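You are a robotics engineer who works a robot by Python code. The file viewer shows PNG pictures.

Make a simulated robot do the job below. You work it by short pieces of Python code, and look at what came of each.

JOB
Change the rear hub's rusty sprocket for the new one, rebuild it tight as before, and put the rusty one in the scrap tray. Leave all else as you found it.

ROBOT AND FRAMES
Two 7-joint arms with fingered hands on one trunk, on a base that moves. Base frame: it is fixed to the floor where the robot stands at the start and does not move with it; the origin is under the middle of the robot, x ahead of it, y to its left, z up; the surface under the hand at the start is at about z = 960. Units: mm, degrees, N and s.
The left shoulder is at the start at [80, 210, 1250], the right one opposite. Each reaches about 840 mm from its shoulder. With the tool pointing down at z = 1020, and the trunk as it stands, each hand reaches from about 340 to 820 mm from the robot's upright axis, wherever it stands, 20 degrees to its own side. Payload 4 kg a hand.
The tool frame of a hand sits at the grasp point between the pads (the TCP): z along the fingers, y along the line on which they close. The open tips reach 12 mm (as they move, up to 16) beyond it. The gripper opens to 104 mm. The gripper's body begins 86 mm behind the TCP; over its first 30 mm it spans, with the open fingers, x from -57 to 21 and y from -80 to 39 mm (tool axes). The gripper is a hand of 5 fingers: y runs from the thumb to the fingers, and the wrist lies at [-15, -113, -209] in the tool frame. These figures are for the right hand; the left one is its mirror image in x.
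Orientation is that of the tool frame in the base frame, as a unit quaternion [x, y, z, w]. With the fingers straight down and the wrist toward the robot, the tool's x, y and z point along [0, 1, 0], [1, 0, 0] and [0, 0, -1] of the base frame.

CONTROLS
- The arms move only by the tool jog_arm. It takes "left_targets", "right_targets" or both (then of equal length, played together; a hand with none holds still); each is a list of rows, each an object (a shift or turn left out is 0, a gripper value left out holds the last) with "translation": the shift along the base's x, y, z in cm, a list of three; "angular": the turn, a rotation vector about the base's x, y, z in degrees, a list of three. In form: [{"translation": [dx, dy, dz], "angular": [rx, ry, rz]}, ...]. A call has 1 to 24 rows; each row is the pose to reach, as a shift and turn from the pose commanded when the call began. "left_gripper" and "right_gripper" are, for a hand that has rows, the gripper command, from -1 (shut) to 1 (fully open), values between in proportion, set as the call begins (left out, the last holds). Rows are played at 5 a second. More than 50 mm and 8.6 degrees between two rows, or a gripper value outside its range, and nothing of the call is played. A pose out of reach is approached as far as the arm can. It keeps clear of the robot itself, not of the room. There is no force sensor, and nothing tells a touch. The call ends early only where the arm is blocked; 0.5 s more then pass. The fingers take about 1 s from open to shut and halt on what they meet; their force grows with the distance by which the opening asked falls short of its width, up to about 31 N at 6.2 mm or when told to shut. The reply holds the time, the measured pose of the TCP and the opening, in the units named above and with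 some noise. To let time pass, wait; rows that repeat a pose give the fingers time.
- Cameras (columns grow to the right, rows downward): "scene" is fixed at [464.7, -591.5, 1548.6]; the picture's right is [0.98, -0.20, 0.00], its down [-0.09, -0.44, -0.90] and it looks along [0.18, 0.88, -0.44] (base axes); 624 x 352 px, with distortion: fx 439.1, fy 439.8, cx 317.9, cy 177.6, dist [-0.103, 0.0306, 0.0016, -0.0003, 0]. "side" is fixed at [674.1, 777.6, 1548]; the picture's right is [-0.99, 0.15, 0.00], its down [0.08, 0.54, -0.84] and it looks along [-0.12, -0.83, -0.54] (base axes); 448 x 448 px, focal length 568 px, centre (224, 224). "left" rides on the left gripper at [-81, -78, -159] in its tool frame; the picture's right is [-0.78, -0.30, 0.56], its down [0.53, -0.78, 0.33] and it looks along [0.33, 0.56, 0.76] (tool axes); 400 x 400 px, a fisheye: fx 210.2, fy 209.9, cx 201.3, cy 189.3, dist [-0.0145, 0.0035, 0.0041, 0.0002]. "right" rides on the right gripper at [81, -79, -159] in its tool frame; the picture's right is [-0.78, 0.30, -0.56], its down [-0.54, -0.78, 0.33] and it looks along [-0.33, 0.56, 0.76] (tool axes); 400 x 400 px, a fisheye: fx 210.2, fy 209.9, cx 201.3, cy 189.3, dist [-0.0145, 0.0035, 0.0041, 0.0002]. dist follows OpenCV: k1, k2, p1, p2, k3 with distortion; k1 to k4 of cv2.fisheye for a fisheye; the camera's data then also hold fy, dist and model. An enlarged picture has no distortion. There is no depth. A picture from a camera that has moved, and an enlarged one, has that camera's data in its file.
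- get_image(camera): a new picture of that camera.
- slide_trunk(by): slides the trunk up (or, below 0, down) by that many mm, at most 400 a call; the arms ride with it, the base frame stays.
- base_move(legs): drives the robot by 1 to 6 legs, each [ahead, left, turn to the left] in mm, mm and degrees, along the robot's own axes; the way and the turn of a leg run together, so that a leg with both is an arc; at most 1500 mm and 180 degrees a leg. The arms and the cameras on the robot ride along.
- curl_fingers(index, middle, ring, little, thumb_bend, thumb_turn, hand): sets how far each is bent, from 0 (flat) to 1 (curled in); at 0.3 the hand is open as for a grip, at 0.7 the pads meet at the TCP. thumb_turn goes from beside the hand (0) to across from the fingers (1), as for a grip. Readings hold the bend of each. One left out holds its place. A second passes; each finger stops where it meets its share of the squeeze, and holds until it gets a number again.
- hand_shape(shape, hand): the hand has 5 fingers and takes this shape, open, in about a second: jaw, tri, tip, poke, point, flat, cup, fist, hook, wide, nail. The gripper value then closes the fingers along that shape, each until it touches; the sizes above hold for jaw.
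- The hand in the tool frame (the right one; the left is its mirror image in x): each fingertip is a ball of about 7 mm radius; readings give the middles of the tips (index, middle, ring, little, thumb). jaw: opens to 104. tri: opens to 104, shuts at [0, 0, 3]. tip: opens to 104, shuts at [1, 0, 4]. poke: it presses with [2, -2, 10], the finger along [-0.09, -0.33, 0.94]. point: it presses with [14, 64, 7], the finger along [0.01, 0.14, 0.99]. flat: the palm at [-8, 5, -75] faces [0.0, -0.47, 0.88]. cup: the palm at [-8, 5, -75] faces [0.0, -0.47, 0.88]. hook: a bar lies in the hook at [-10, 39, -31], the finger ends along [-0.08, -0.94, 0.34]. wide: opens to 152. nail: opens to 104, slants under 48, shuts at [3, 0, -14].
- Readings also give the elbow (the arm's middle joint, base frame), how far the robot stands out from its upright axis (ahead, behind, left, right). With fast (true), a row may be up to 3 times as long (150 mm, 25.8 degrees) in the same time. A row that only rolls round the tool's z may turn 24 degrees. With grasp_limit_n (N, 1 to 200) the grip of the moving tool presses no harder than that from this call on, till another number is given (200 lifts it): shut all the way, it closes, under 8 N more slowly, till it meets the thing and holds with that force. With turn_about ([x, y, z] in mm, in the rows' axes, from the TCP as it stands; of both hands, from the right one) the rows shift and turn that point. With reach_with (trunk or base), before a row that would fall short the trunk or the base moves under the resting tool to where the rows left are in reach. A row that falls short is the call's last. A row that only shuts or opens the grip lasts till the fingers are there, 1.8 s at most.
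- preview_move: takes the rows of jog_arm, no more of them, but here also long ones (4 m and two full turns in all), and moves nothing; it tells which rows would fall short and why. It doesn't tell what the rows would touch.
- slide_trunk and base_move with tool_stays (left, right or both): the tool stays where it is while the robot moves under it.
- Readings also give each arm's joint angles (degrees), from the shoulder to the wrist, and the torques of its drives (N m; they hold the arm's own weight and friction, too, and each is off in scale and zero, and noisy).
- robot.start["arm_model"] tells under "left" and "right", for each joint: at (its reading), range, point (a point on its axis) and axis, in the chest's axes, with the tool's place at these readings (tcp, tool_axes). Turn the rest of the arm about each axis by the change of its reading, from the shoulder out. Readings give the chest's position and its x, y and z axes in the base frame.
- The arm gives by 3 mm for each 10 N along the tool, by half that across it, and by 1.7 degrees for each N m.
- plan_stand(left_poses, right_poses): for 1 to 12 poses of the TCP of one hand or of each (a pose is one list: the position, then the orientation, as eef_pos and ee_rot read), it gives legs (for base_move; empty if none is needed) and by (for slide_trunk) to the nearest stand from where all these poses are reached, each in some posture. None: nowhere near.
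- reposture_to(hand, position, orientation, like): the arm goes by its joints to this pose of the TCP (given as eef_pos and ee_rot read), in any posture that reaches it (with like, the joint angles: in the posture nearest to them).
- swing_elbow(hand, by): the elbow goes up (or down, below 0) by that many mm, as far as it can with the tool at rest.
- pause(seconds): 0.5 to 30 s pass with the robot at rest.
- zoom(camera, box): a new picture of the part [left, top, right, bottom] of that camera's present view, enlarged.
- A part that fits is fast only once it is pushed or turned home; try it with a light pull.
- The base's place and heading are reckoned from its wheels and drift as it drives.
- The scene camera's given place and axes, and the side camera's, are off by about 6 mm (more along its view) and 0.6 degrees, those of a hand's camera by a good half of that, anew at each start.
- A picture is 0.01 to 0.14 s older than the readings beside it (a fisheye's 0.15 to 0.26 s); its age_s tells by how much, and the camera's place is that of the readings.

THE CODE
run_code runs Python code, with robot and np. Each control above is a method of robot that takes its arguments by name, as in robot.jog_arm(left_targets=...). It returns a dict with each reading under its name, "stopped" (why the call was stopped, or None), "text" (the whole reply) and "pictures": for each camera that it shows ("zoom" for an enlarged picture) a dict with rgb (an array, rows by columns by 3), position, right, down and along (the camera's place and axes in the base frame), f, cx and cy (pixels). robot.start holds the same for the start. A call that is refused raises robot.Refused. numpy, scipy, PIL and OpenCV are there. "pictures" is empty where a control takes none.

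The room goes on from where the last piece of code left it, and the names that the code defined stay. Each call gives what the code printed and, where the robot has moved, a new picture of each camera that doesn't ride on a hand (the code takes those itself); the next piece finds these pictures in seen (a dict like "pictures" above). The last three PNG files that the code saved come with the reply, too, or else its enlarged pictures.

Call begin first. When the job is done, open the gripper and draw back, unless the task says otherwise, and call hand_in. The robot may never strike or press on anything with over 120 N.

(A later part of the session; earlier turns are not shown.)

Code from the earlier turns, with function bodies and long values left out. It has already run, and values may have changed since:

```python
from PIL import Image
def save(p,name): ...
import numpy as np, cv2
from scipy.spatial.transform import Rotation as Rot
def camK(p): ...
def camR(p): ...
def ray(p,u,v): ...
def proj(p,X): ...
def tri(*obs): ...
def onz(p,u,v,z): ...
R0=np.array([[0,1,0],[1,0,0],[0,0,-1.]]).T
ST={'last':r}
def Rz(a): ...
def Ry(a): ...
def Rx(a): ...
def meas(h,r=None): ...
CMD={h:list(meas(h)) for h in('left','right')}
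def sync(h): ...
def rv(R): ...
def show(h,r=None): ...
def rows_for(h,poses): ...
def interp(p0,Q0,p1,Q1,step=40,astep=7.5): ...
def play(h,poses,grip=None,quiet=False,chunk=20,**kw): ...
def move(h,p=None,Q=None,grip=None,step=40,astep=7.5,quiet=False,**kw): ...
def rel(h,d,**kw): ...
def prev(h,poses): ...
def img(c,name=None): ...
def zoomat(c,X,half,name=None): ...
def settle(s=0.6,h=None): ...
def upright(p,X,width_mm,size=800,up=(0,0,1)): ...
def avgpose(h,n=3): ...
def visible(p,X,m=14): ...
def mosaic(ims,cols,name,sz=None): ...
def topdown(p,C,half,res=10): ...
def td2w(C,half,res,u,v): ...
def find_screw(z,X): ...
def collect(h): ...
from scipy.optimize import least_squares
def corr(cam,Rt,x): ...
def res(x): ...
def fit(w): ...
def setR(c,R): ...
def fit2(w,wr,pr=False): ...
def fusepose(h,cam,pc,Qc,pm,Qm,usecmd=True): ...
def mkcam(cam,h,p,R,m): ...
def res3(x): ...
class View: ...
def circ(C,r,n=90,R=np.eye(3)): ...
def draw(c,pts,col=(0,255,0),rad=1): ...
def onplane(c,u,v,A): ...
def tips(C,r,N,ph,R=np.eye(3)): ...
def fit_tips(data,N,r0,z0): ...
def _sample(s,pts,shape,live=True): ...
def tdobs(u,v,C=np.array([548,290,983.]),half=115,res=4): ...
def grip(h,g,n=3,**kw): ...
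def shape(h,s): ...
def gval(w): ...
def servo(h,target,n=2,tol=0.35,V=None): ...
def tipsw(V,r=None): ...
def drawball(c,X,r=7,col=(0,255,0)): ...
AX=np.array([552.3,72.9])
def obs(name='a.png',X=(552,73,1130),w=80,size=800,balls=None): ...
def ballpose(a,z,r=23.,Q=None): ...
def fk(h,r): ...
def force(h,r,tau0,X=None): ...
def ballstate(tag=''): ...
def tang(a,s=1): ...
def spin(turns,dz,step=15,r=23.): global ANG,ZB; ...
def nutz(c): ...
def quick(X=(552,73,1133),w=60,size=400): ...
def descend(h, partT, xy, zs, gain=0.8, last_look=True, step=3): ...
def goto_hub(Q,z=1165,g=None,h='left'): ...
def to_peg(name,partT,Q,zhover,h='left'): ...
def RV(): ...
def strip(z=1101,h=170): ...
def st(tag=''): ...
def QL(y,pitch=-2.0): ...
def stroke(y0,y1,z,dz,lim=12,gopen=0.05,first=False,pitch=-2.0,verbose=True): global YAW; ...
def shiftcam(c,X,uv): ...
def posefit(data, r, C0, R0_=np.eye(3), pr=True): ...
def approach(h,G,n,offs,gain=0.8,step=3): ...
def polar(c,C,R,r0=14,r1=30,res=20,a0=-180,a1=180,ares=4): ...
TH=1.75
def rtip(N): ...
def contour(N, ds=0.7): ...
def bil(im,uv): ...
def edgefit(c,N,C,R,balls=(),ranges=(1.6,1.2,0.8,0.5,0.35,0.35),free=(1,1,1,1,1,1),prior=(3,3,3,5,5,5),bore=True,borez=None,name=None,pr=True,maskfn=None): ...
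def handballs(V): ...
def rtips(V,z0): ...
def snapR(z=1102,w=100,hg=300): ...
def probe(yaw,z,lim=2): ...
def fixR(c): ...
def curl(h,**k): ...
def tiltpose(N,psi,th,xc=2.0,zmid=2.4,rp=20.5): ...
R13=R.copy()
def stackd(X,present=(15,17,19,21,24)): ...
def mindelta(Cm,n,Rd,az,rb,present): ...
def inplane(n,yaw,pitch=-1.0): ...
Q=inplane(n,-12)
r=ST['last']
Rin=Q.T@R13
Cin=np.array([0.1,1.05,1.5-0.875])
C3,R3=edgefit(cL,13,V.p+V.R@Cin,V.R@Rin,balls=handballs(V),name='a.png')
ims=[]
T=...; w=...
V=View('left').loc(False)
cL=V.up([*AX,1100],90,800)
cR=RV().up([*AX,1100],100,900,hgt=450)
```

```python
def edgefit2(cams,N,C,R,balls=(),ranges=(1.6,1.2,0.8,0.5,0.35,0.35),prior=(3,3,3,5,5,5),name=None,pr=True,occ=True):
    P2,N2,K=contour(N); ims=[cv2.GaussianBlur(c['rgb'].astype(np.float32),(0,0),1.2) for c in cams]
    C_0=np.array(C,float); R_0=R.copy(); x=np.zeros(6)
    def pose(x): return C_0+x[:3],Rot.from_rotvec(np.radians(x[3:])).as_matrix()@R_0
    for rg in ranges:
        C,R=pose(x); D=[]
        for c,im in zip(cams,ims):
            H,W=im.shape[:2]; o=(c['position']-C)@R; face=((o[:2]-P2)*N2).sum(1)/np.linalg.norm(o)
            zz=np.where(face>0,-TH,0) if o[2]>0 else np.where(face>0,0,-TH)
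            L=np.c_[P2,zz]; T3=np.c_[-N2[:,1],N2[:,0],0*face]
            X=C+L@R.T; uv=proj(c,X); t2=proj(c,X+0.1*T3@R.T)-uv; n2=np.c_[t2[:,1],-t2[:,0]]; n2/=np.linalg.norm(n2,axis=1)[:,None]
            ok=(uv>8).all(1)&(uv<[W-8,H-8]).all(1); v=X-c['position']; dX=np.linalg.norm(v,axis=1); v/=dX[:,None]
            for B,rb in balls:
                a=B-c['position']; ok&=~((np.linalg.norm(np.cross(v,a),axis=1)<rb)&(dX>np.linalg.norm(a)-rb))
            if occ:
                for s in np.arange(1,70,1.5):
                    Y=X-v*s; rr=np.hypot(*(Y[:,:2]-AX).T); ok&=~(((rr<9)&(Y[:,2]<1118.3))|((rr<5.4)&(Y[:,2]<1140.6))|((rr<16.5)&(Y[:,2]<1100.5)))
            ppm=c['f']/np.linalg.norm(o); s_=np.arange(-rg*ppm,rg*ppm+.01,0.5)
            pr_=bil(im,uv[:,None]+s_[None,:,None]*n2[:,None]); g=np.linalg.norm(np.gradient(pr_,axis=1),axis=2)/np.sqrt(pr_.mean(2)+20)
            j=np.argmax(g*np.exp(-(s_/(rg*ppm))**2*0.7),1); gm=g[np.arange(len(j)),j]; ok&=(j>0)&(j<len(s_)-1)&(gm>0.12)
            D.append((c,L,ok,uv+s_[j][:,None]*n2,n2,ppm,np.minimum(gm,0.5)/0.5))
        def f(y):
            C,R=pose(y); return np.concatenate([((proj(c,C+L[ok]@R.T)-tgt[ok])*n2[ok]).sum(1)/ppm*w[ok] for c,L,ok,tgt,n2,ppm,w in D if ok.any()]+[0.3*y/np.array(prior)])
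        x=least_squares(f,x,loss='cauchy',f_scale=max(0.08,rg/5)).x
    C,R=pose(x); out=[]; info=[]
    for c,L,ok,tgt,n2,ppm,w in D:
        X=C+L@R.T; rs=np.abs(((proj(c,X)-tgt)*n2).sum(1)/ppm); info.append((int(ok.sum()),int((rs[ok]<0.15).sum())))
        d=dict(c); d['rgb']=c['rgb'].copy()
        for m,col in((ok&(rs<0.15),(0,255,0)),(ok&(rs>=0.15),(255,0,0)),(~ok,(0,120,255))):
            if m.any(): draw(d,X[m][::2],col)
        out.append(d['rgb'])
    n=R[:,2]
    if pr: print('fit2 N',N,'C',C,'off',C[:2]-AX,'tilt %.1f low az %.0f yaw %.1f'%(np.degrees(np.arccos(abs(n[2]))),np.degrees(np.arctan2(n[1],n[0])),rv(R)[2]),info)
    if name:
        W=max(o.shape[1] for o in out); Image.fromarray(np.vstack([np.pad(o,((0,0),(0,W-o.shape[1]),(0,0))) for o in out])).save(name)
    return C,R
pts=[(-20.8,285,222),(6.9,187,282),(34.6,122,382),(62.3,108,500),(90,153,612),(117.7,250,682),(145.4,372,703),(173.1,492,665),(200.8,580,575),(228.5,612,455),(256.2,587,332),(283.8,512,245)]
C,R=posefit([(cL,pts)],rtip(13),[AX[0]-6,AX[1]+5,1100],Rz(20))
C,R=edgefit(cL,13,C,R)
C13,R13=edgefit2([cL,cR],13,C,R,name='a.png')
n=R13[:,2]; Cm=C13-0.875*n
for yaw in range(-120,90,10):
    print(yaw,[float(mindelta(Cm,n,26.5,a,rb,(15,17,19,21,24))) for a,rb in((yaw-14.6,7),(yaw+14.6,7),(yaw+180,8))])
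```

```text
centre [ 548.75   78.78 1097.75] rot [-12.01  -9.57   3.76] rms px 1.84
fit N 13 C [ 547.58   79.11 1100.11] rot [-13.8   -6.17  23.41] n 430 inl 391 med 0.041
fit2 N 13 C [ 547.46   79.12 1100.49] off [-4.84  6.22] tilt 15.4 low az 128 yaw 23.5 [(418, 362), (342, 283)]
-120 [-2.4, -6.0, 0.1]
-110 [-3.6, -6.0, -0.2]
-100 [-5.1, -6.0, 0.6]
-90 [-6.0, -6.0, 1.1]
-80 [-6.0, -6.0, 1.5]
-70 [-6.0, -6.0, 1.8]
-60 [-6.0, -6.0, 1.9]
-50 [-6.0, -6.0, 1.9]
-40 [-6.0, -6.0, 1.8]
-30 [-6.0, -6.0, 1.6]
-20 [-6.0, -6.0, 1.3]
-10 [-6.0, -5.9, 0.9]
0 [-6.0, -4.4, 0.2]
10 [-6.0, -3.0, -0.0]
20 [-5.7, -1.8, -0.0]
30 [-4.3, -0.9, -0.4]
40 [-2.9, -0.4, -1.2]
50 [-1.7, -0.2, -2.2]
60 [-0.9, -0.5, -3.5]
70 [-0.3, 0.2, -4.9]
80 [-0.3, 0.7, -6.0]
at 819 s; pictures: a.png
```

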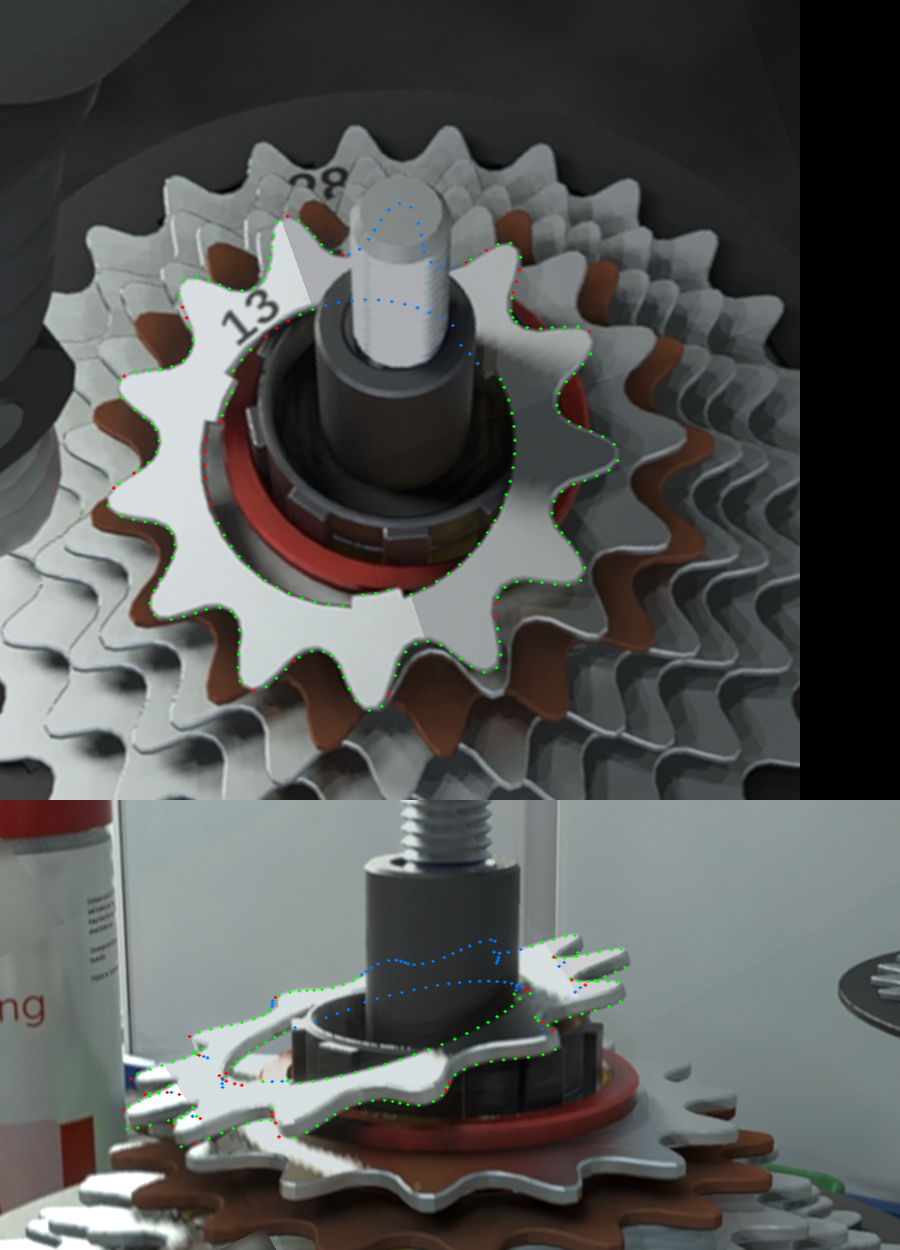

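```python
def QP2(yaw,pitch): return Rz(yaw)@Ry(pitch)@R0
yaw=-52; eh=np.array([np.cos(np.radians(yaw)),np.sin(np.radians(yaw)),0])
Cl=np.array([*(AX-8.3*eh[:2]),1101.9])
grip('left',gval(86),n=1,grasp_limit_n=6)
T=curl('left',index=0.53,middle=0.53,thumb_bend=0.42); print(T.tolist())
Ft=(T[0]+T[1])/2; Ft[2]=3.3
Q=QP2(yaw,-13.5); Pf=Cl+eh*29.3+[0,0,6.8]; G=Pf-Q@Ft; print(G,'thumb',G+Q@T[4])
move('left',G+[2,0.5,50],Q,quiet=True); move('left',G+[2,0.5,16],Q,step=12,quiet=True)
V=approach('left',G,np.array([0,0,1.]),[8,4,0]); rtips(V,1101.9); print(V.r['left_fingertips'])
cL=V.up([*AX,1100],100,700); cR=RV().up([*AX,1102],110,900,hgt=400); fixR(cR); save(cR,'b.png'); save(cL,'a.png')
```

```text
[[-5.8, 40.3, 6.2], [10.9, 37.0, 3.4], [25.0, -7.6, -55.3], [36.3, -8.3, -61.8], [-1.0, -43.2, 3.5]]
[ 539.61   85.   1102.89] thumb [ 513.46  116.85 1089.4 ]
 at [ 540.09   85.62 1120.4 ] n 4 lat [-0.49 -0.62  0.  ] ax -9.51
 at [ 539.39   84.06 1110.01] n 4 lat [0.21 0.95 0.  ] ax -3.12
 at [ 538.94   85.05 1107.27] n 4 lat [ 0.66 -0.04  0.  ] ax -4.39
 end [ 540.08   84.96 1106.37] off [ 0.48 -0.04  3.48] cmd-true [ 1.84  0.77 -4.51]
  tips r [32.5  15.82 58.15] ang [-68.97 -16.85 131.15] dz [ 9.98  8.33 -9.48]
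[[-7.3, 48.0, 6.4], [11.3, 30.0, 3.6], [25.0, -7.6, -55.3], [36.3, -8.3, -61.8], [-1.0, -43.2, 3.5]]
fixR du mm 0.22
at 827 s; pictures: scene, side, b.png, a.png
```

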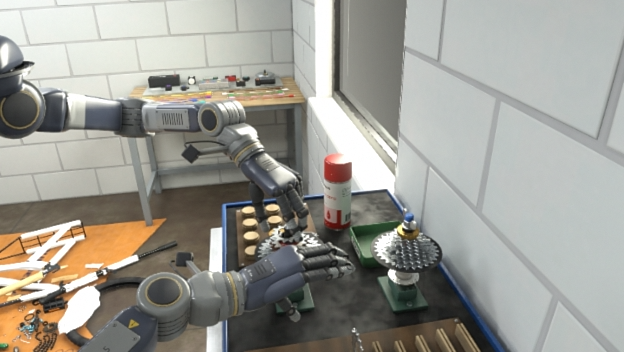

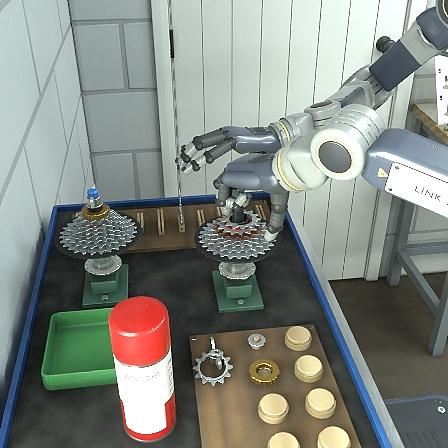

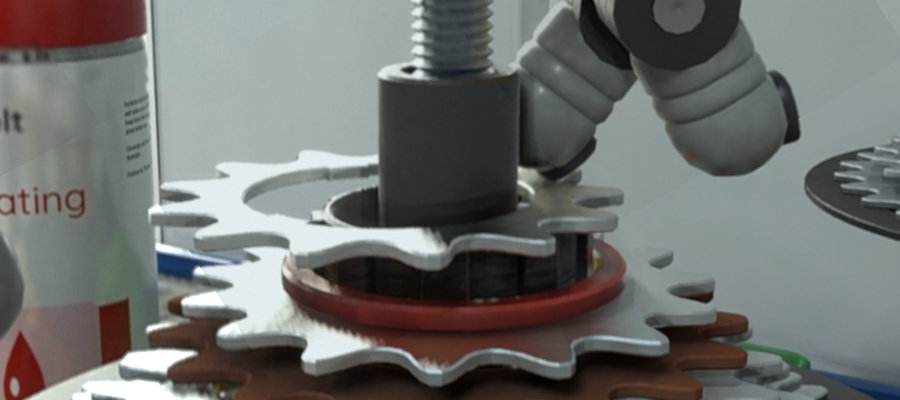

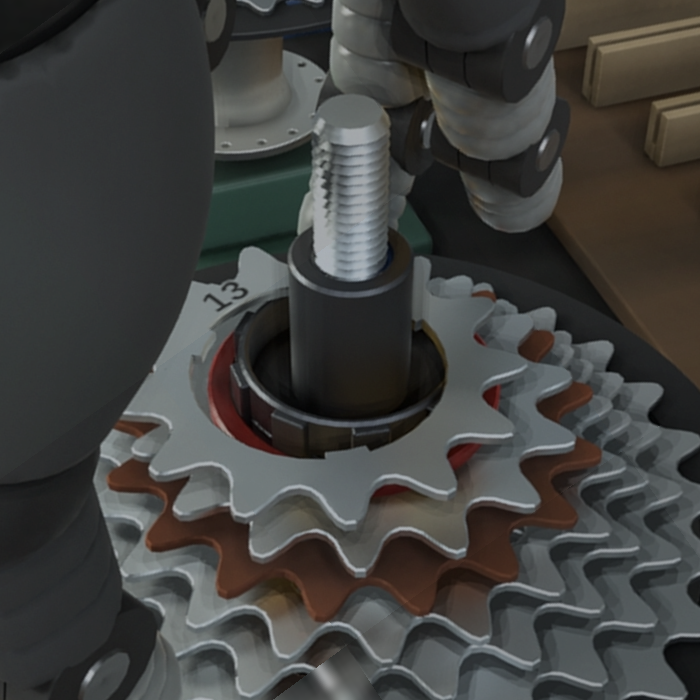

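```python
st('before')
rel('left',[0,0,6],step=3,quiet=True); rel('left',np.r_[eh[:2]*6,20],step=8,quiet=True); settle(1.0)
print(ST['last']['left_fingertips'])
V=View('left').loc(False); print(V.p)
cL=V.up([*AX,1100],90,800); cR=RV().up([*AX,1105],100,900,hgt=450); fixR(cR)
C13,R13=edgefit2([cL,cR],13,C13,R13,balls=handballs(V),name='a.png')
```

```text
before pos [ 539.6   84.9 1107.1] err [-2.32 -0.83  5.24] rot [-0.58 -0.41 -0.  ] w 77.5 [[-7.3, 48.0, 6.4], [11.3, 30.0, 3.6], [-1.0, -43.2, 3.5]] F [-5.33  3.82 10.35] t7 0.01
[[-7.3, 48.0, 6.4], [12.2, 31.2, 3.7], [25.0, -7.6, -55.3], [36.3, -8.3, -61.8], [-1.0, -43.2, 3.5]]
[ 543.57   80.2  1128.33]
fixR du mm -0.76
fit2 N 13 C [ 548.75   78.82 1100.21] off [-3.55  5.92] tilt 14.4 low az 118 yaw 23.4 [(389, 248), (340, 275)]
at 831 s; pictures: scene, side, a.png
```

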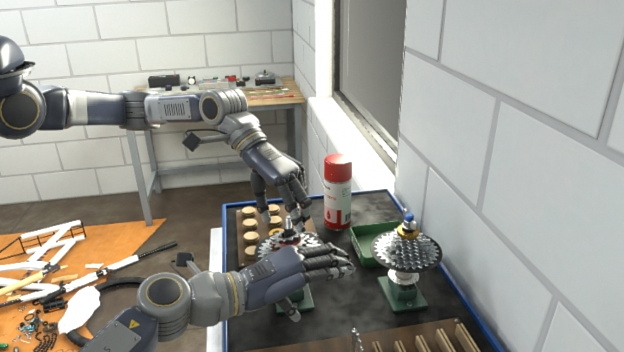

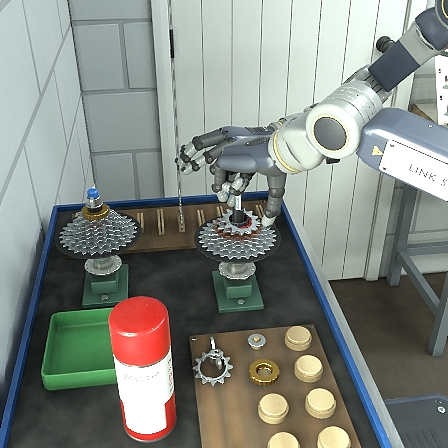

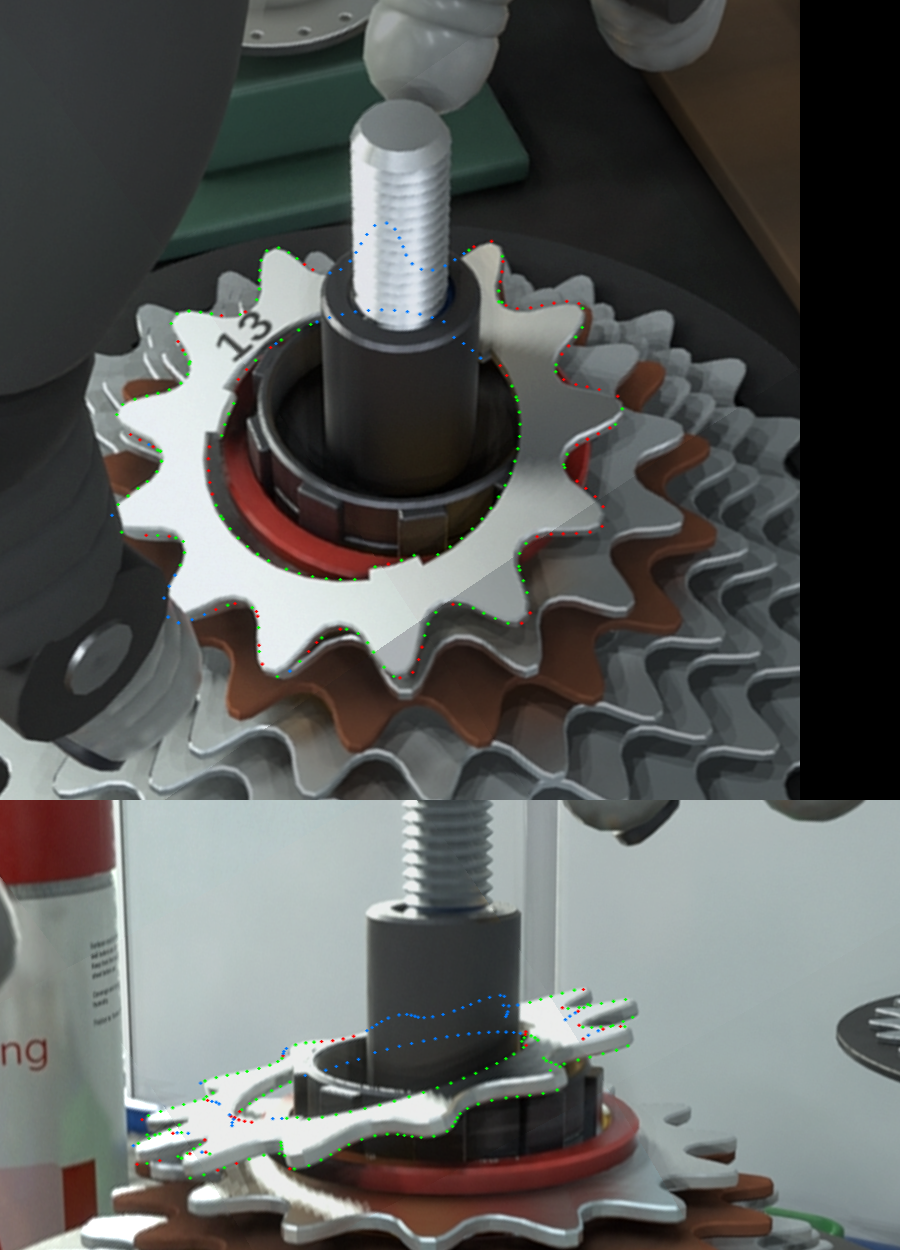

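```python
rel('left',[0,0,25],step=10,quiet=True)
print(grip('left',gval(70),n=5,grasp_limit_n=200))
T=curl('left',index=0.53,middle=0.53,thumb_bend=0.45); print(T.tolist()); settle(0.7); print(ST['last']['left_fingertips'])
print({k:v for k,v in ST['last'].items() if 'left' in k and ('bend' in k or 'finger' in k)})
c=RV().up([*AX,1165],130,800,hgt=600); save(c,'a.png')
```

```text
(71.0, array([[ -9. ,  42.7,   3.8],
       [  8.6,  41.7,   3.9],
       [ 25. ,  -7.6, -55.3],
       [ 36.3,  -8.3, -61.8],
       [  0.5, -43.1,   3. ]]))
[[-6.5, 29.2, 3.0], [12.1, 29.3, 3.6], [25.0, -7.6, -55.3], [36.3, -8.3, -61.8], [-0.1, -41.0, 2.2]]
[[-6.5, 29.2, 3.0], [12.1, 29.3, 3.6], [25.0, -7.6, -55.3], [36.3, -8.3, -61.8], [-0.1, -41.0, 2.2]]
{'left_bend': [0.53, 0.53, 0.95, 0.96, 0.44, 0.99], 'left_fingertips': [[-6.5, 29.2, 3.0], [12.1, 29.3, 3.6], [25.0, -7.6, -55.3], [36.3, -8.3, -61.8], [-0.1, -41.0, 2.2]]}
at 834 s; pictures: scene, side, a.png
```

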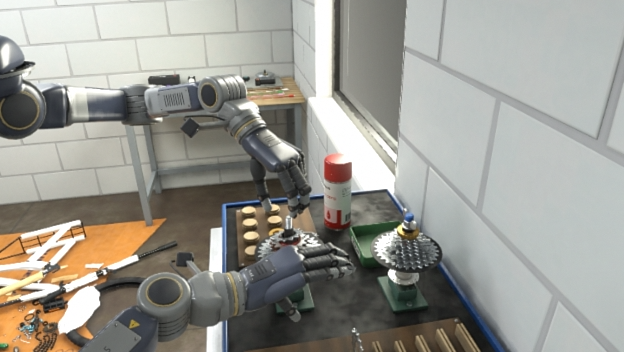

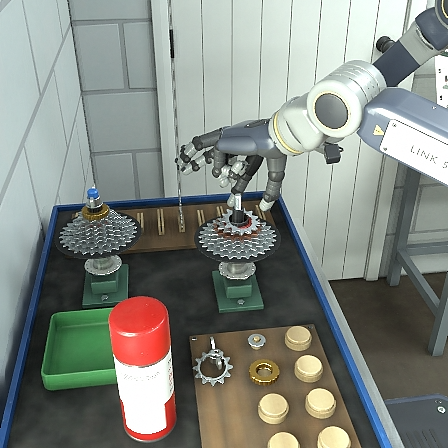

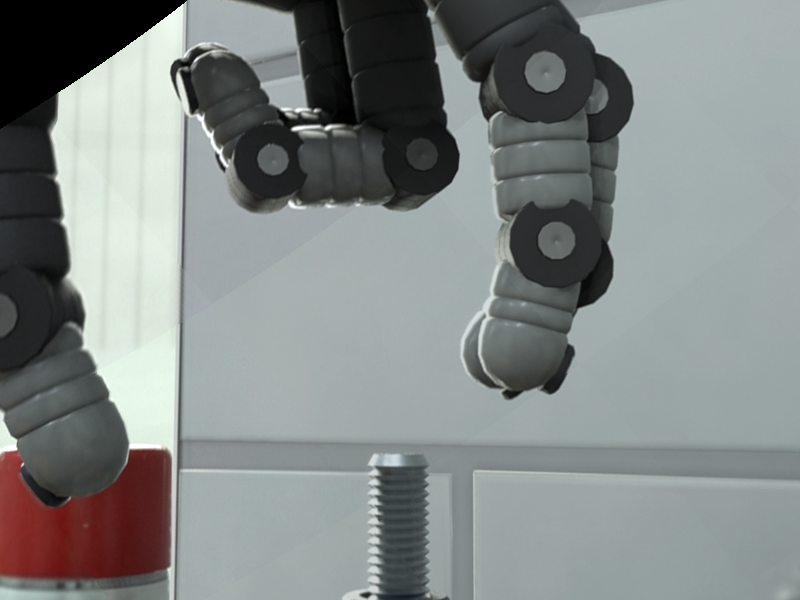

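```python
yaw=-58; eh=np.array([np.cos(np.radians(yaw)),np.sin(np.radians(yaw)),0])
Cl=np.array([*(AX-7.5*eh[:2]),1101.9])
Ft=np.array([2.7,29.3,2.8])
Q=QP2(yaw,-12); Pf=Cl+eh*28.0+[0,0,7.5]; G=Pf-Q@Ft; print(G,'thumb',G+Q@[0,-41,2])
move('left',G+[2,0.5,40],Q,quiet=True); move('left',G+[2,0.5,16],Q,step=12,quiet=True)
V=approach('left',G,np.array([0,0,1.]),[8,4,0]); rtips(V,1101.9); print(V.r['left_fingertips']); st()
cL=V.up([*AX,1100],100,700); cR=RV().up([AX[0]-4,AX[1]+6,1102],120,1000,hgt=400); save(cR,'b.png')
Cx,Rx_=edgefit2([cL,cR],13,Cl+[0,0,0.9],Rz(23.4),balls=handballs(V),name='a.png')
```

```text
[ 545.38   78.88 1106.05] thumb [ 524.35  112.54 1095.57]
 at [ 545.86   79.45 1122.58] n 4 lat [-0.48 -0.57  0.  ] ax -8.54
 at [ 544.75   78.25 1113.59] n 4 lat [0.63 0.63 0.  ] ax -3.54
 at [ 545.24   79.04 1110.92] n 4 lat [ 0.14 -0.16  0.  ] ax -4.87
 end [ 545.86   78.06 1105.35] off [ 0.48 -0.83 -0.7 ] cmd-true [ 1.75  1.24 -0.26]
  tips r [23.   23.26 47.47] ang [-81.25 -34.4  125.35] dz [ 6.87  3.81 -7.4 ]
[[-6.3, 29.0, 2.8], [12.1, 28.5, 5.8], [25.0, -7.6, -55.3], [36.3, -8.3, -61.8], [-0.1, -41.0, 2.2]]
 pos [ 544.7   77.4 1105.6] err [-2.9  -1.9   0.51] rot [-0.27 -0.1  -0.02] w 55.4 [[-6.3, 29.0, 2.8], [12.1, 28.5, 5.8], [-0.1, -41.0, 2.2]] F [-2.58  1.62  2.73] t7 -0.01
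fit2 N 13 C [ 546.89   78.95 1104.  ] off [-5.41  6.05] tilt 2.2 low az -54 yaw 25.4 [(329, 283), (328, 300)]
at 842 s; pictures: scene, side, b.png, a.png
```

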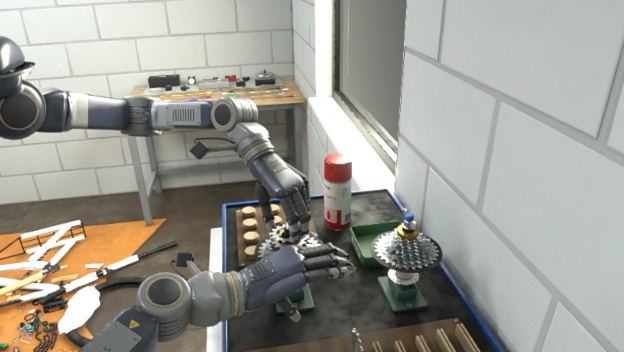

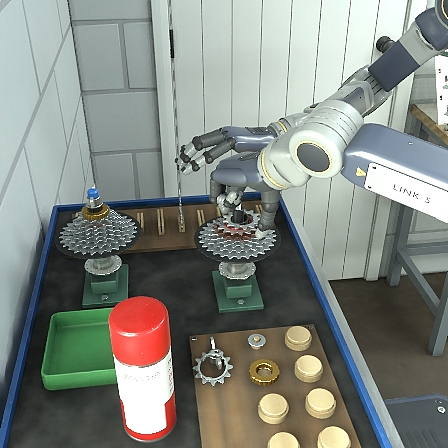

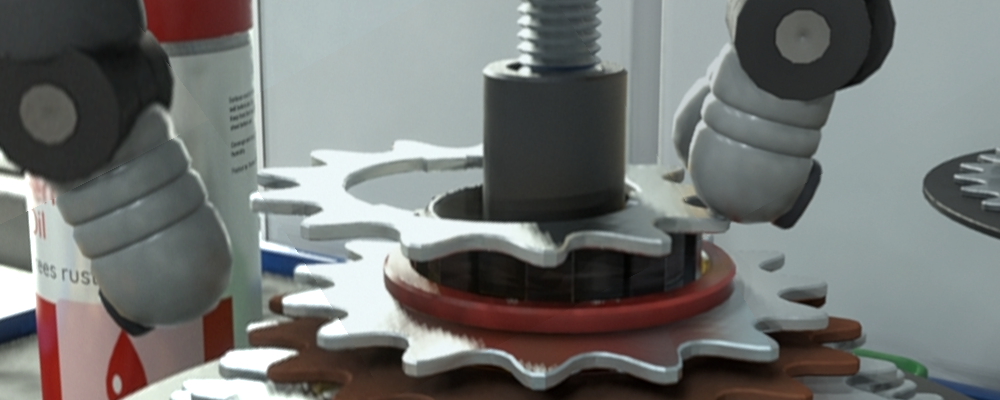

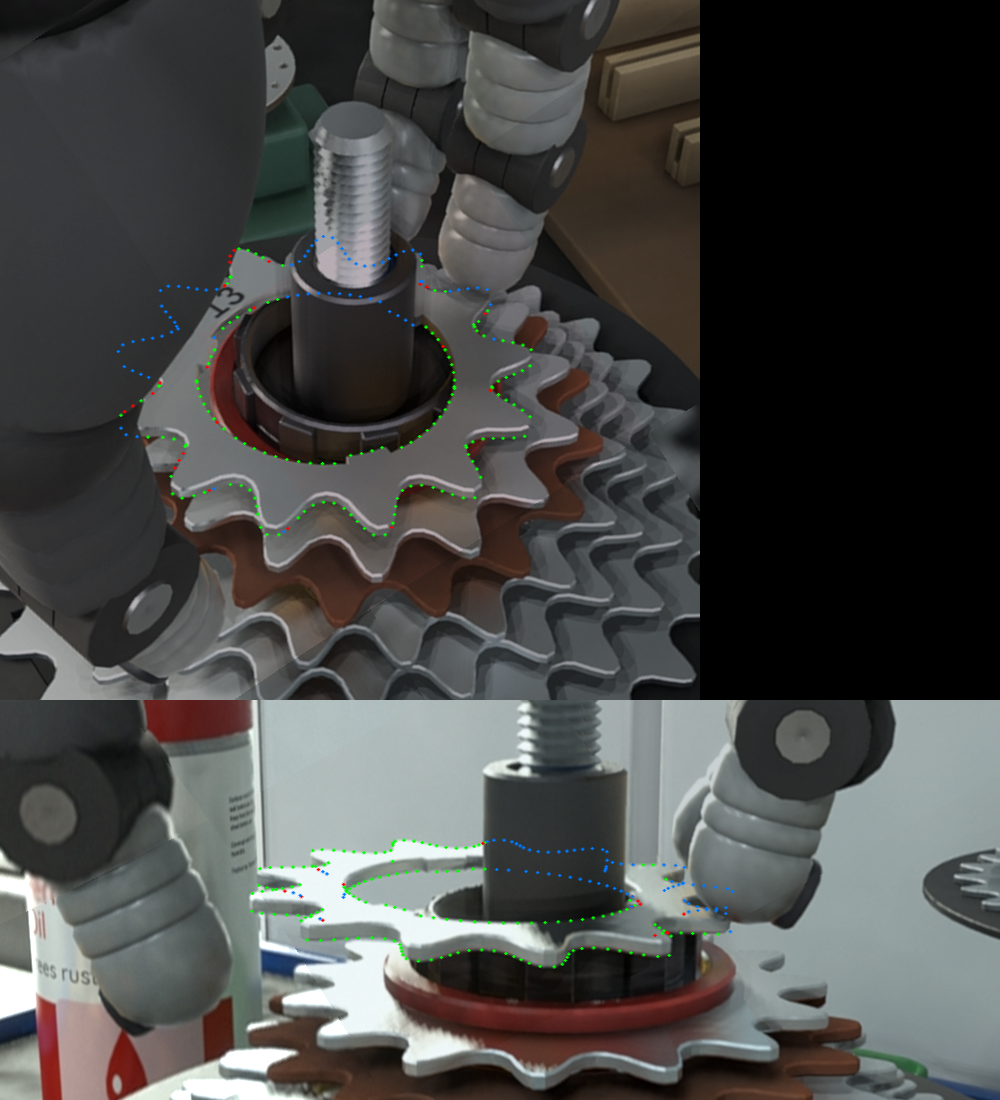

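```python
def side(tag='',z=1102,w=120,h=330,size=1000):
    c=RV().up([AX[0]-4,AX[1]+6,z],w,size,hgt=h); im=c['rgb'].copy(); cv2.putText(im,'%s t=%.1f'%(tag,ST['last']['t']),(5,20),0,0.6,(255,255,0),2); return c,im
T=curl('left',thumb_bend=0.5); print(T[[0,1,4]].tolist()); c1,i1=side('thumb in')
T=curl('left',index=0.45,middle=0.45); print(T[[0,1,4]].tolist()); c2,i2=side('fingers out')
Image.fromarray(np.vstack([i1,i2])).save('b.png')
V=View('left',wait=0).loc(False); print(V.p); rtips(V,1101.9)
cL=V.up([*AX,1100],100,700)
Cx,Rx_=edgefit2([cL,c2],13,Cx-[0,0,0.8],Rz(25),balls=handballs(V),name='a.png')
```

```text
[[-6.7, 29.3, 5.6], [10.6, 28.5, 4.2], [-0.5, -33.8, 3.2]]
[[-6.7, 39.5, 3.3], [11.2, 39.4, 3.8], [-0.5, -33.8, 3.2]]
[ 545.86   78.35 1105.08]
  tips r [32.62 32.45 40.51] ang [-74.64 -42.71 126.29] dz [ 8.32  7.78 -7.1 ]
fit2 N 13 C [ 547.75   77.12 1102.82] off [-4.55  4.22] tilt 1.5 low az 135 yaw 25.5 [(342, 310), (358, 314)]
at 845 s; pictures: scene, side, b.png, a.png
```

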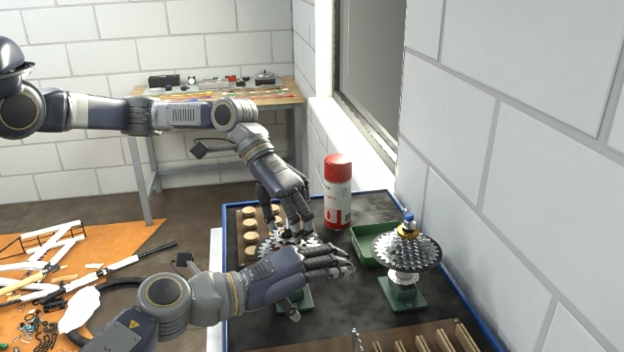

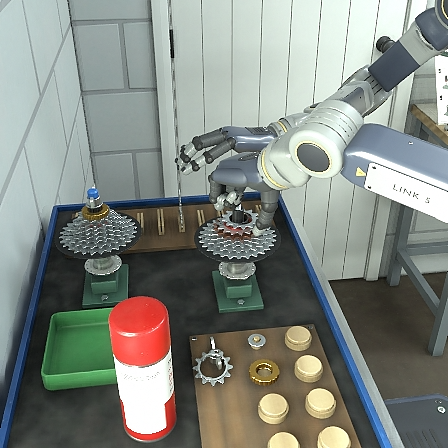

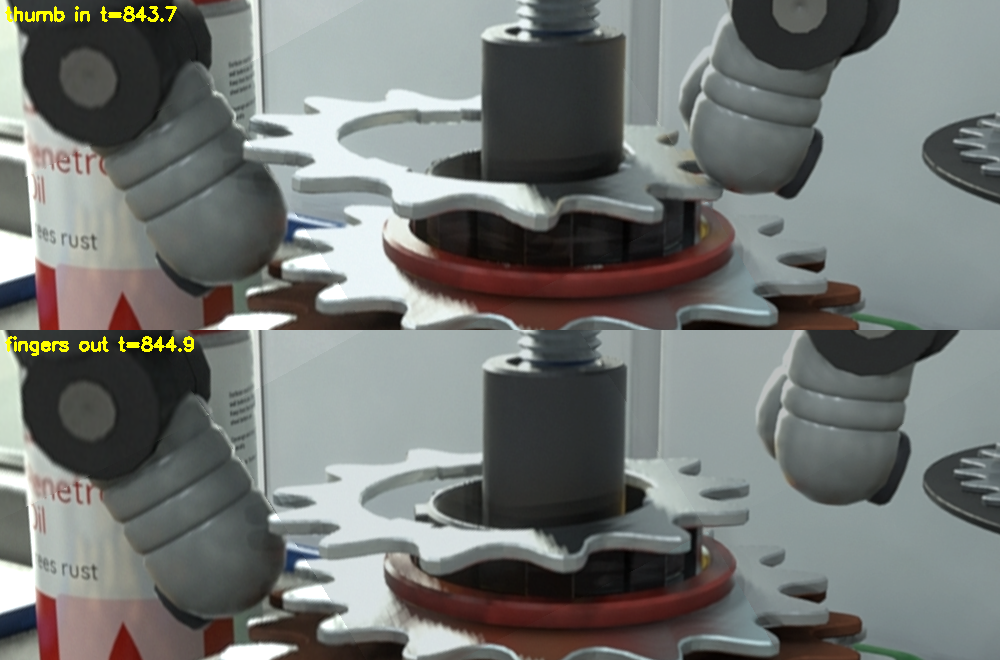

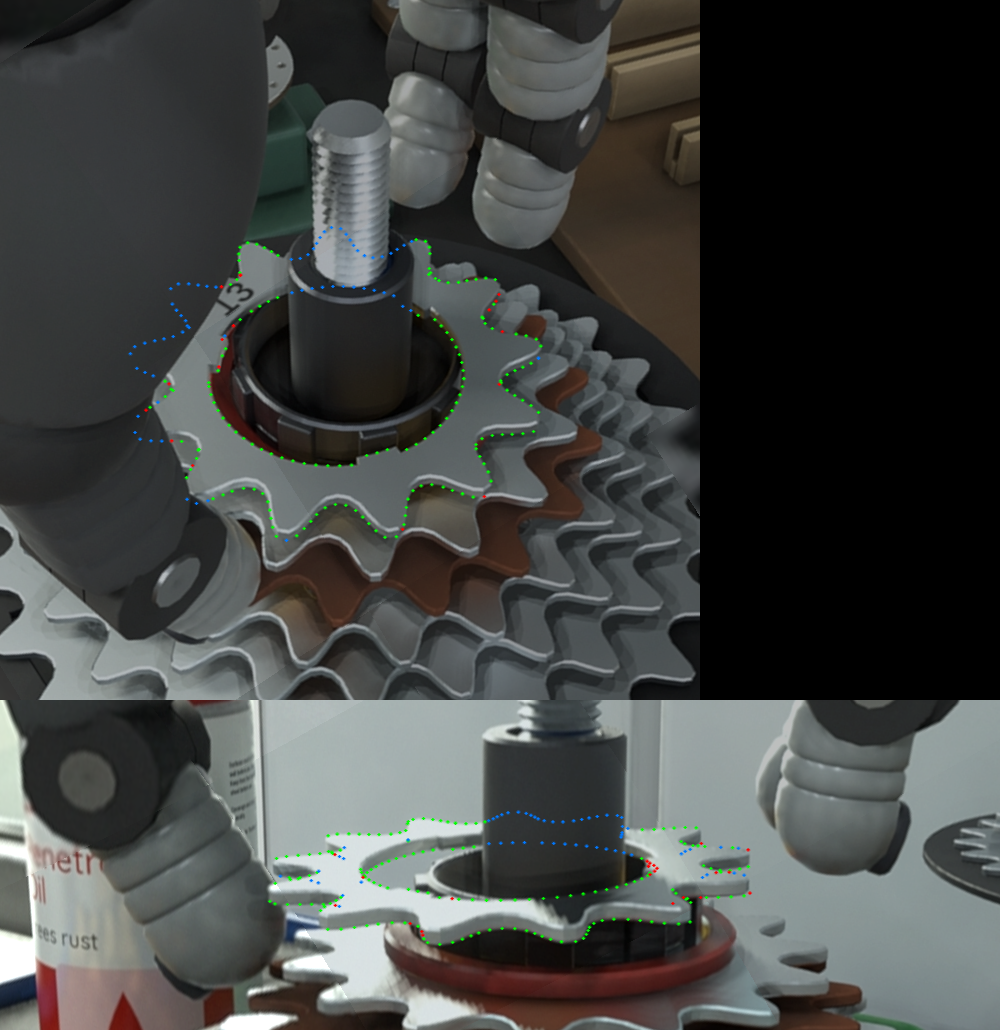

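```python
Tt=np.array([-0.5,-33.8,2.6]); Pt=V.p+V.R@Tt; print('thumb',Pt)
ex=Rz(yaw)@np.array([0,1.,0]); Q2=QP2(yaw,-6.7); Pt2=Pt+[0,0,-2.3]-1.2*ex+0.3*eh
G2=Pt2-Q2@Tt; print('fingers at',G2+Q2@[2.3,31,3.5]); dcmd=CMD['left'][0]-V.p
move('left',G2+dcmd,Q2,step=2,astep=2,quiet=True); c1,i1=side('down')
V=View('left',wait=0).loc(False); print(V.p-G2); rtips(V,1101.9)
cL=V.up([*AX,1100],100,700)
Cx,Rx_=edgefit2([cL,c1],13,Cx-[0,0,0.6],Rot.from_rotvec(-np.radians(4)*ex).as_matrix()@Rx_,balls=handballs(V),name='a.png')
def inhand(V,C,R,tag=''):
    Cm=C-0.875*R[:,2]; T=tipsw(V)[[0,1,4]]-Cm; n=R[:,2]; print(tag,'centre in tool',V.R.T@(Cm-V.p),'n in tool',V.R.T@n,'delta',T@n,'r',np.linalg.norm(T-np.outer(T@n,n),axis=1))
inhand(V,Cx,Rx_)
```

```text
thumb [ 528.26  105.66 1095.39]
fingers at [ 563.93   51.58 1099.76]
[-0.48  0.32 -0.02]
  tips r [33.87 32.9  40.91] ang [-76.49 -45.43 128.18] dz [-0.99 -1.47 -9.42]
fit2 N 13 C [ 547.31   76.64 1101.31] off [-4.99  3.74] tilt 9.3 low az 131 yaw 26.6 [(298, 228), (227, 147)]
 centre in tool [ 1.74  1.88 -0.63] n in tool [-0.02 -0.04 -1.  ] delta [-5.37 -6.29 -2.21] r [38.38 38.43 35.89]
at 846 s; pictures: scene, side, a.png
```

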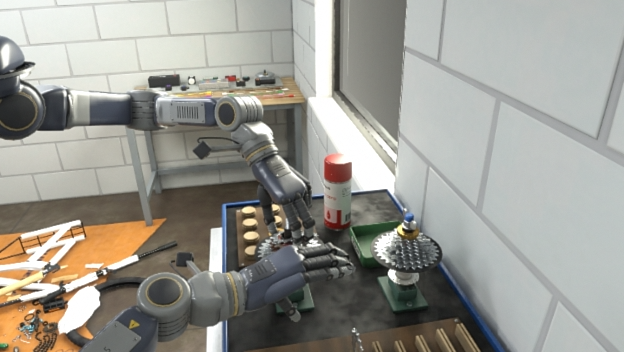

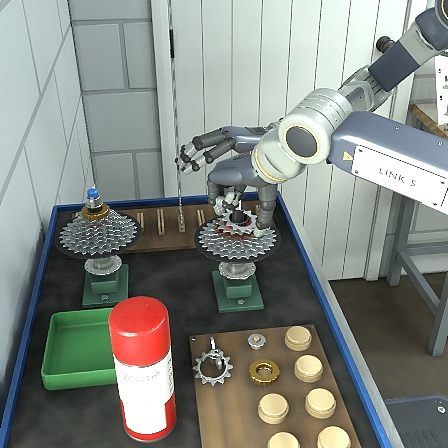

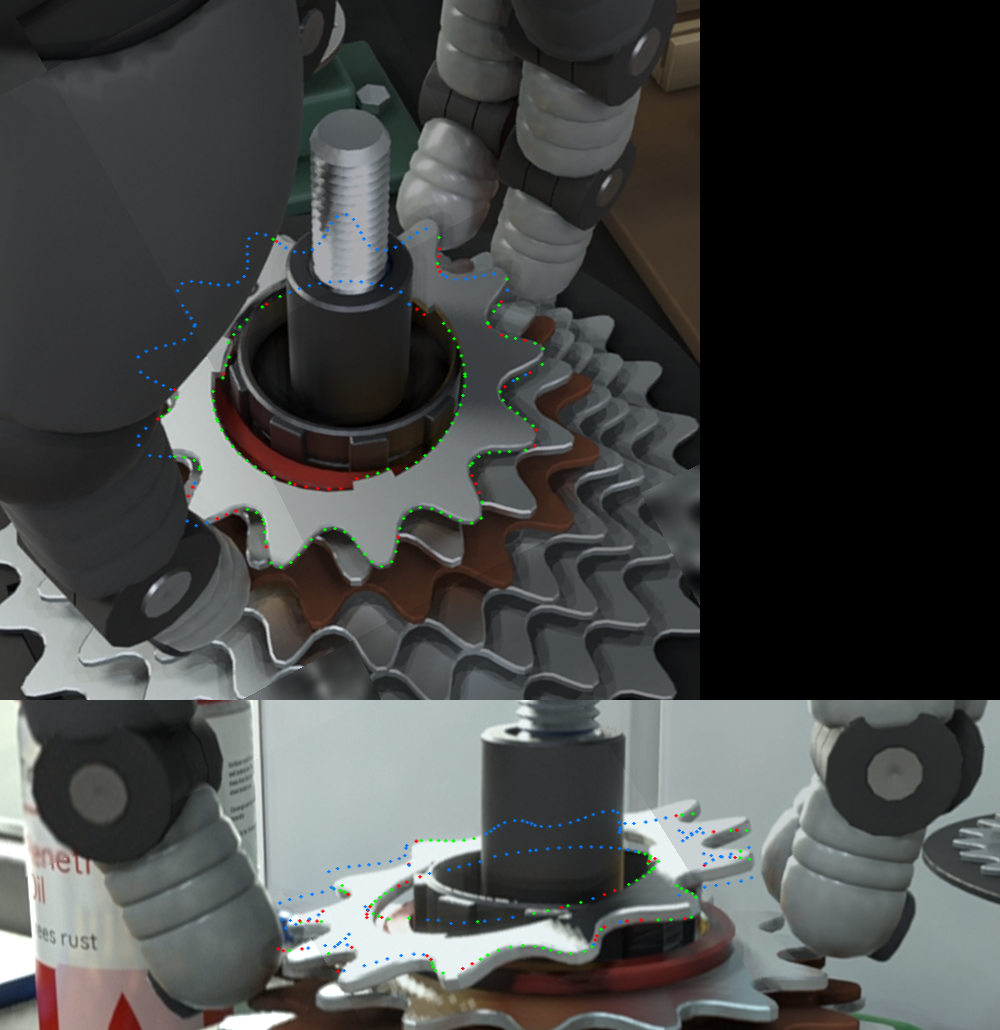

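```python
V=View('left').loc(False); c1,i1=side('now',z=1099,h=400); cL=V.up([*AX,1100],100,700)
Cx,Rx_=edgefit2([cL,c1],13,C13+[-0.5,-1.0,0],R13@Rz(2),balls=handballs(V),name='a.png',ranges=(2,1.6,1.2,0.8,0.5,0.35,0.35))
inhand(V,Cx,Rx_); Image.fromarray(i1).save('b.png'); print(V.r['left_fingertips'])
```

```text
fit2 N 13 C [ 547.69   76.45 1101.34] off [-4.61  3.55] tilt 12.7 low az 130 yaw 26.0 [(323, 266), (317, 180)]
 centre in tool [ 1.71  2.13 -0.53] n in tool [-0.03 -0.1  -0.99] delta [-7.37 -8.38  0.02] r [37.78 37.79 36.19]
[[-6.7, 39.5, 3.3], [11.2, 39.4, 3.8], [25.0, -7.6, -55.3], [36.3, -8.3, -61.8], [-0.5, -33.8, 3.2]]
at 846 s; pictures: scene, side, a.png, b.png
```

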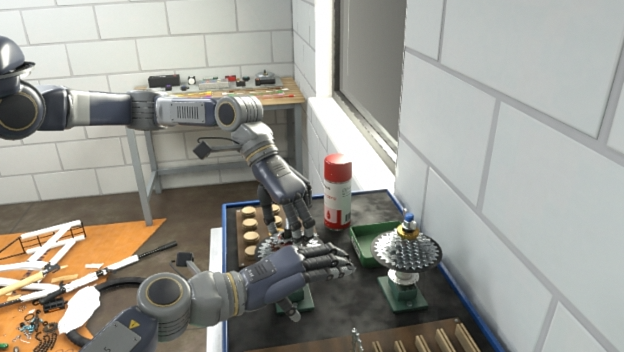

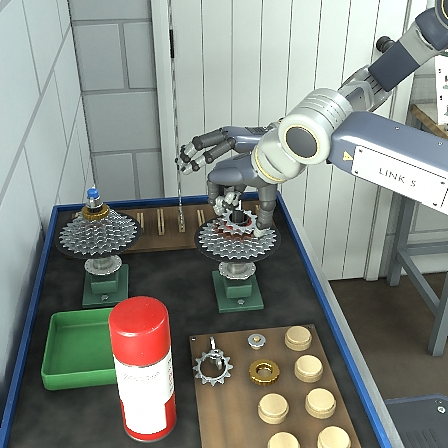

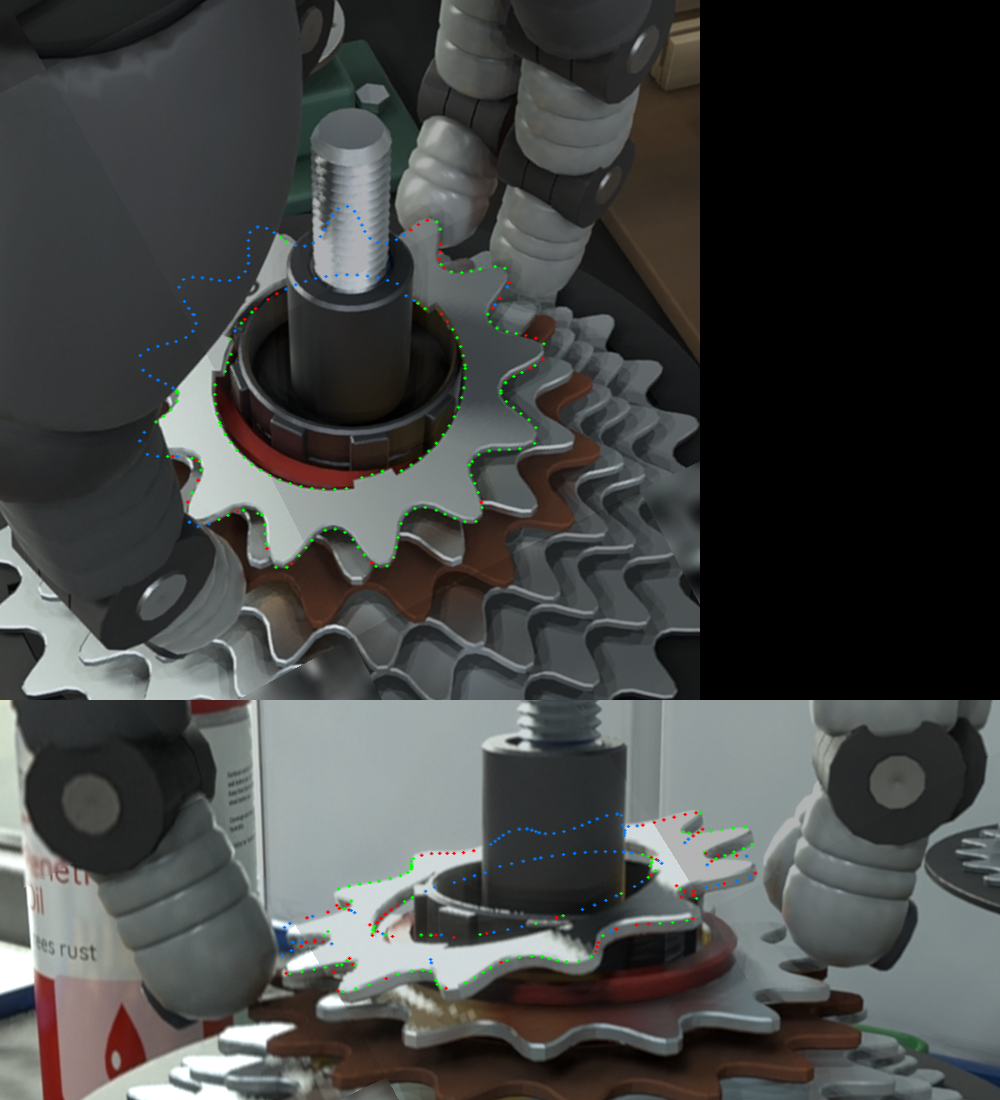

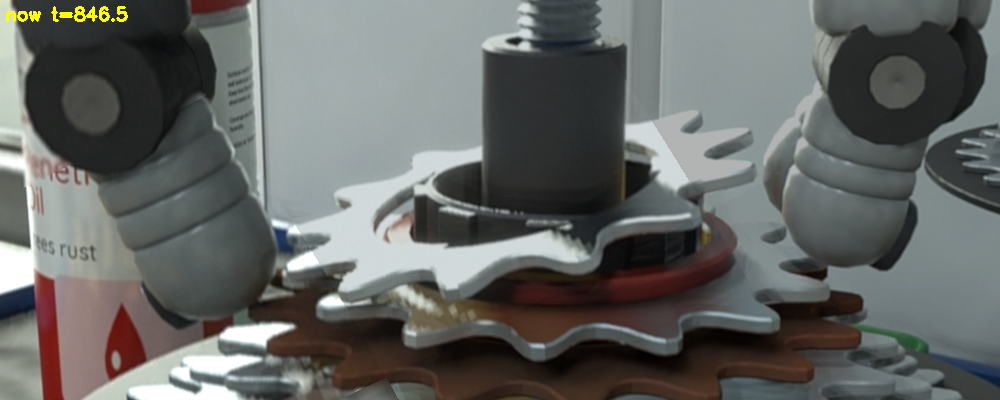

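```python
curl('left',thumb_bend=0.43); rel('left',[0,0,16],step=6,quiet=True)
T=curl('left',index=0.5,middle=0.5); settle(0.5); T=np.array(ST['last']['left_fingertips']); print(T[[0,1,4]].tolist())
yaw=-55; eh=np.array([np.cos(np.radians(yaw)),np.sin(np.radians(yaw)),0]); ex=Rz(yaw)@np.array([0,1.,0])
Cl=np.array([*(AX-8.1*eh[:2]),1102.2])
Ft=(T[0]+T[1])/2; Ft[2]=3.0
Q=QP2(yaw,-0.8); Pf=Cl+eh*31.6; G=Pf-Q@Ft; print(G,'thumb',G+Q@[0,-41,2.2])
move('left',G+[2,0.5,16],Q,step=6,quiet=True)
V=approach('left',G,np.array([0,0,1.]),[10,6]); ims=[side('6')[1]]
V=approach('left',G,np.array([0,0,1.]),[3]); ims.append(side('3')[1])
V=approach('left',G,np.array([0,0,1.]),[1]); c1,i1=side('1'); ims.append(i1); Image.fromarray(np.vstack(ims)).save('b.png')
print(V.r['left_fingertips']); st(); cL=V.up([*AX,1100],100,700)
Cx,Rx_=edgefit2([cL,c1],13,Cl+[0,0,0.6],Rz(26),balls=handballs(V),name='a.png',ranges=(2,1.6,1.2,0.8,0.5,0.35,0.35)); inhand(V,Cx,Rx_)
```

```text
[[-6.1, 33.6, 3.7], [10.7, 32.6, 4.4], [-0.1, -43.7, 3.7]]
[ 544.89   79.48 1104.74] thumb [ 521.39  113.03 1101.97]
 at [ 545.59   79.7  1120.55] n 4 lat [-0.7  -0.23  0.  ] ax -5.81
 at [ 544.7    79.48 1114.58] n 4 lat [ 0.18 -0.01  0.  ] ax -3.84
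 end [ 545.07   79.15 1111.66] off [ 0.18 -0.32  0.92] cmd-true [ 1.4   0.64 -0.57]
 at [ 545.13   79.16 1111.76] n 4 lat [-0.24  0.31  0.  ] ax -4.02
 end [ 545.19   79.74 1107.23] off [ 0.3   0.26 -0.51] cmd-true [ 1.09  0.3  -0.16]
 at [ 545.02   79.41 1107.32] n 4 lat [-0.14  0.06  0.  ] ax -1.58
 end [ 544.79   79.36 1106.32] off [-0.1  -0.12  0.58] cmd-true [ 1.38  0.73 -0.83]
[[-5.2, 32.8, 2.8], [11.6, 33.1, 2.3], [25.0, -7.6, -55.3], [36.3, -8.3, -61.8], [-0.1, -43.7, 3.7]]
 pos [ 543.9   78.7 1106.2] err [-2.27 -1.39  0.71] rot [-0.01 -0.11 -0.09] w 61.6 [[-5.2, 32.8, 2.8], [11.6, 33.1, 2.3], [-0.1, -43.7, 3.7]] F [-3.59  0.43  3.68] t7 -0.04
fit2 N 13 C [ 545.61   80.49 1102.58] off [-6.69  7.59] tilt 1.6 low az 114 yaw 27.1 [(219, 155), (247, 135)]
 centre in tool [ 1.3  -0.5   4.61] n in tool [ 0.01 -0.01 -1.  ] delta [1.32 1.97 1.46] r [33.95 35.16 43.21]
at 861 s; pictures: scene, side, b.png, a.png
```

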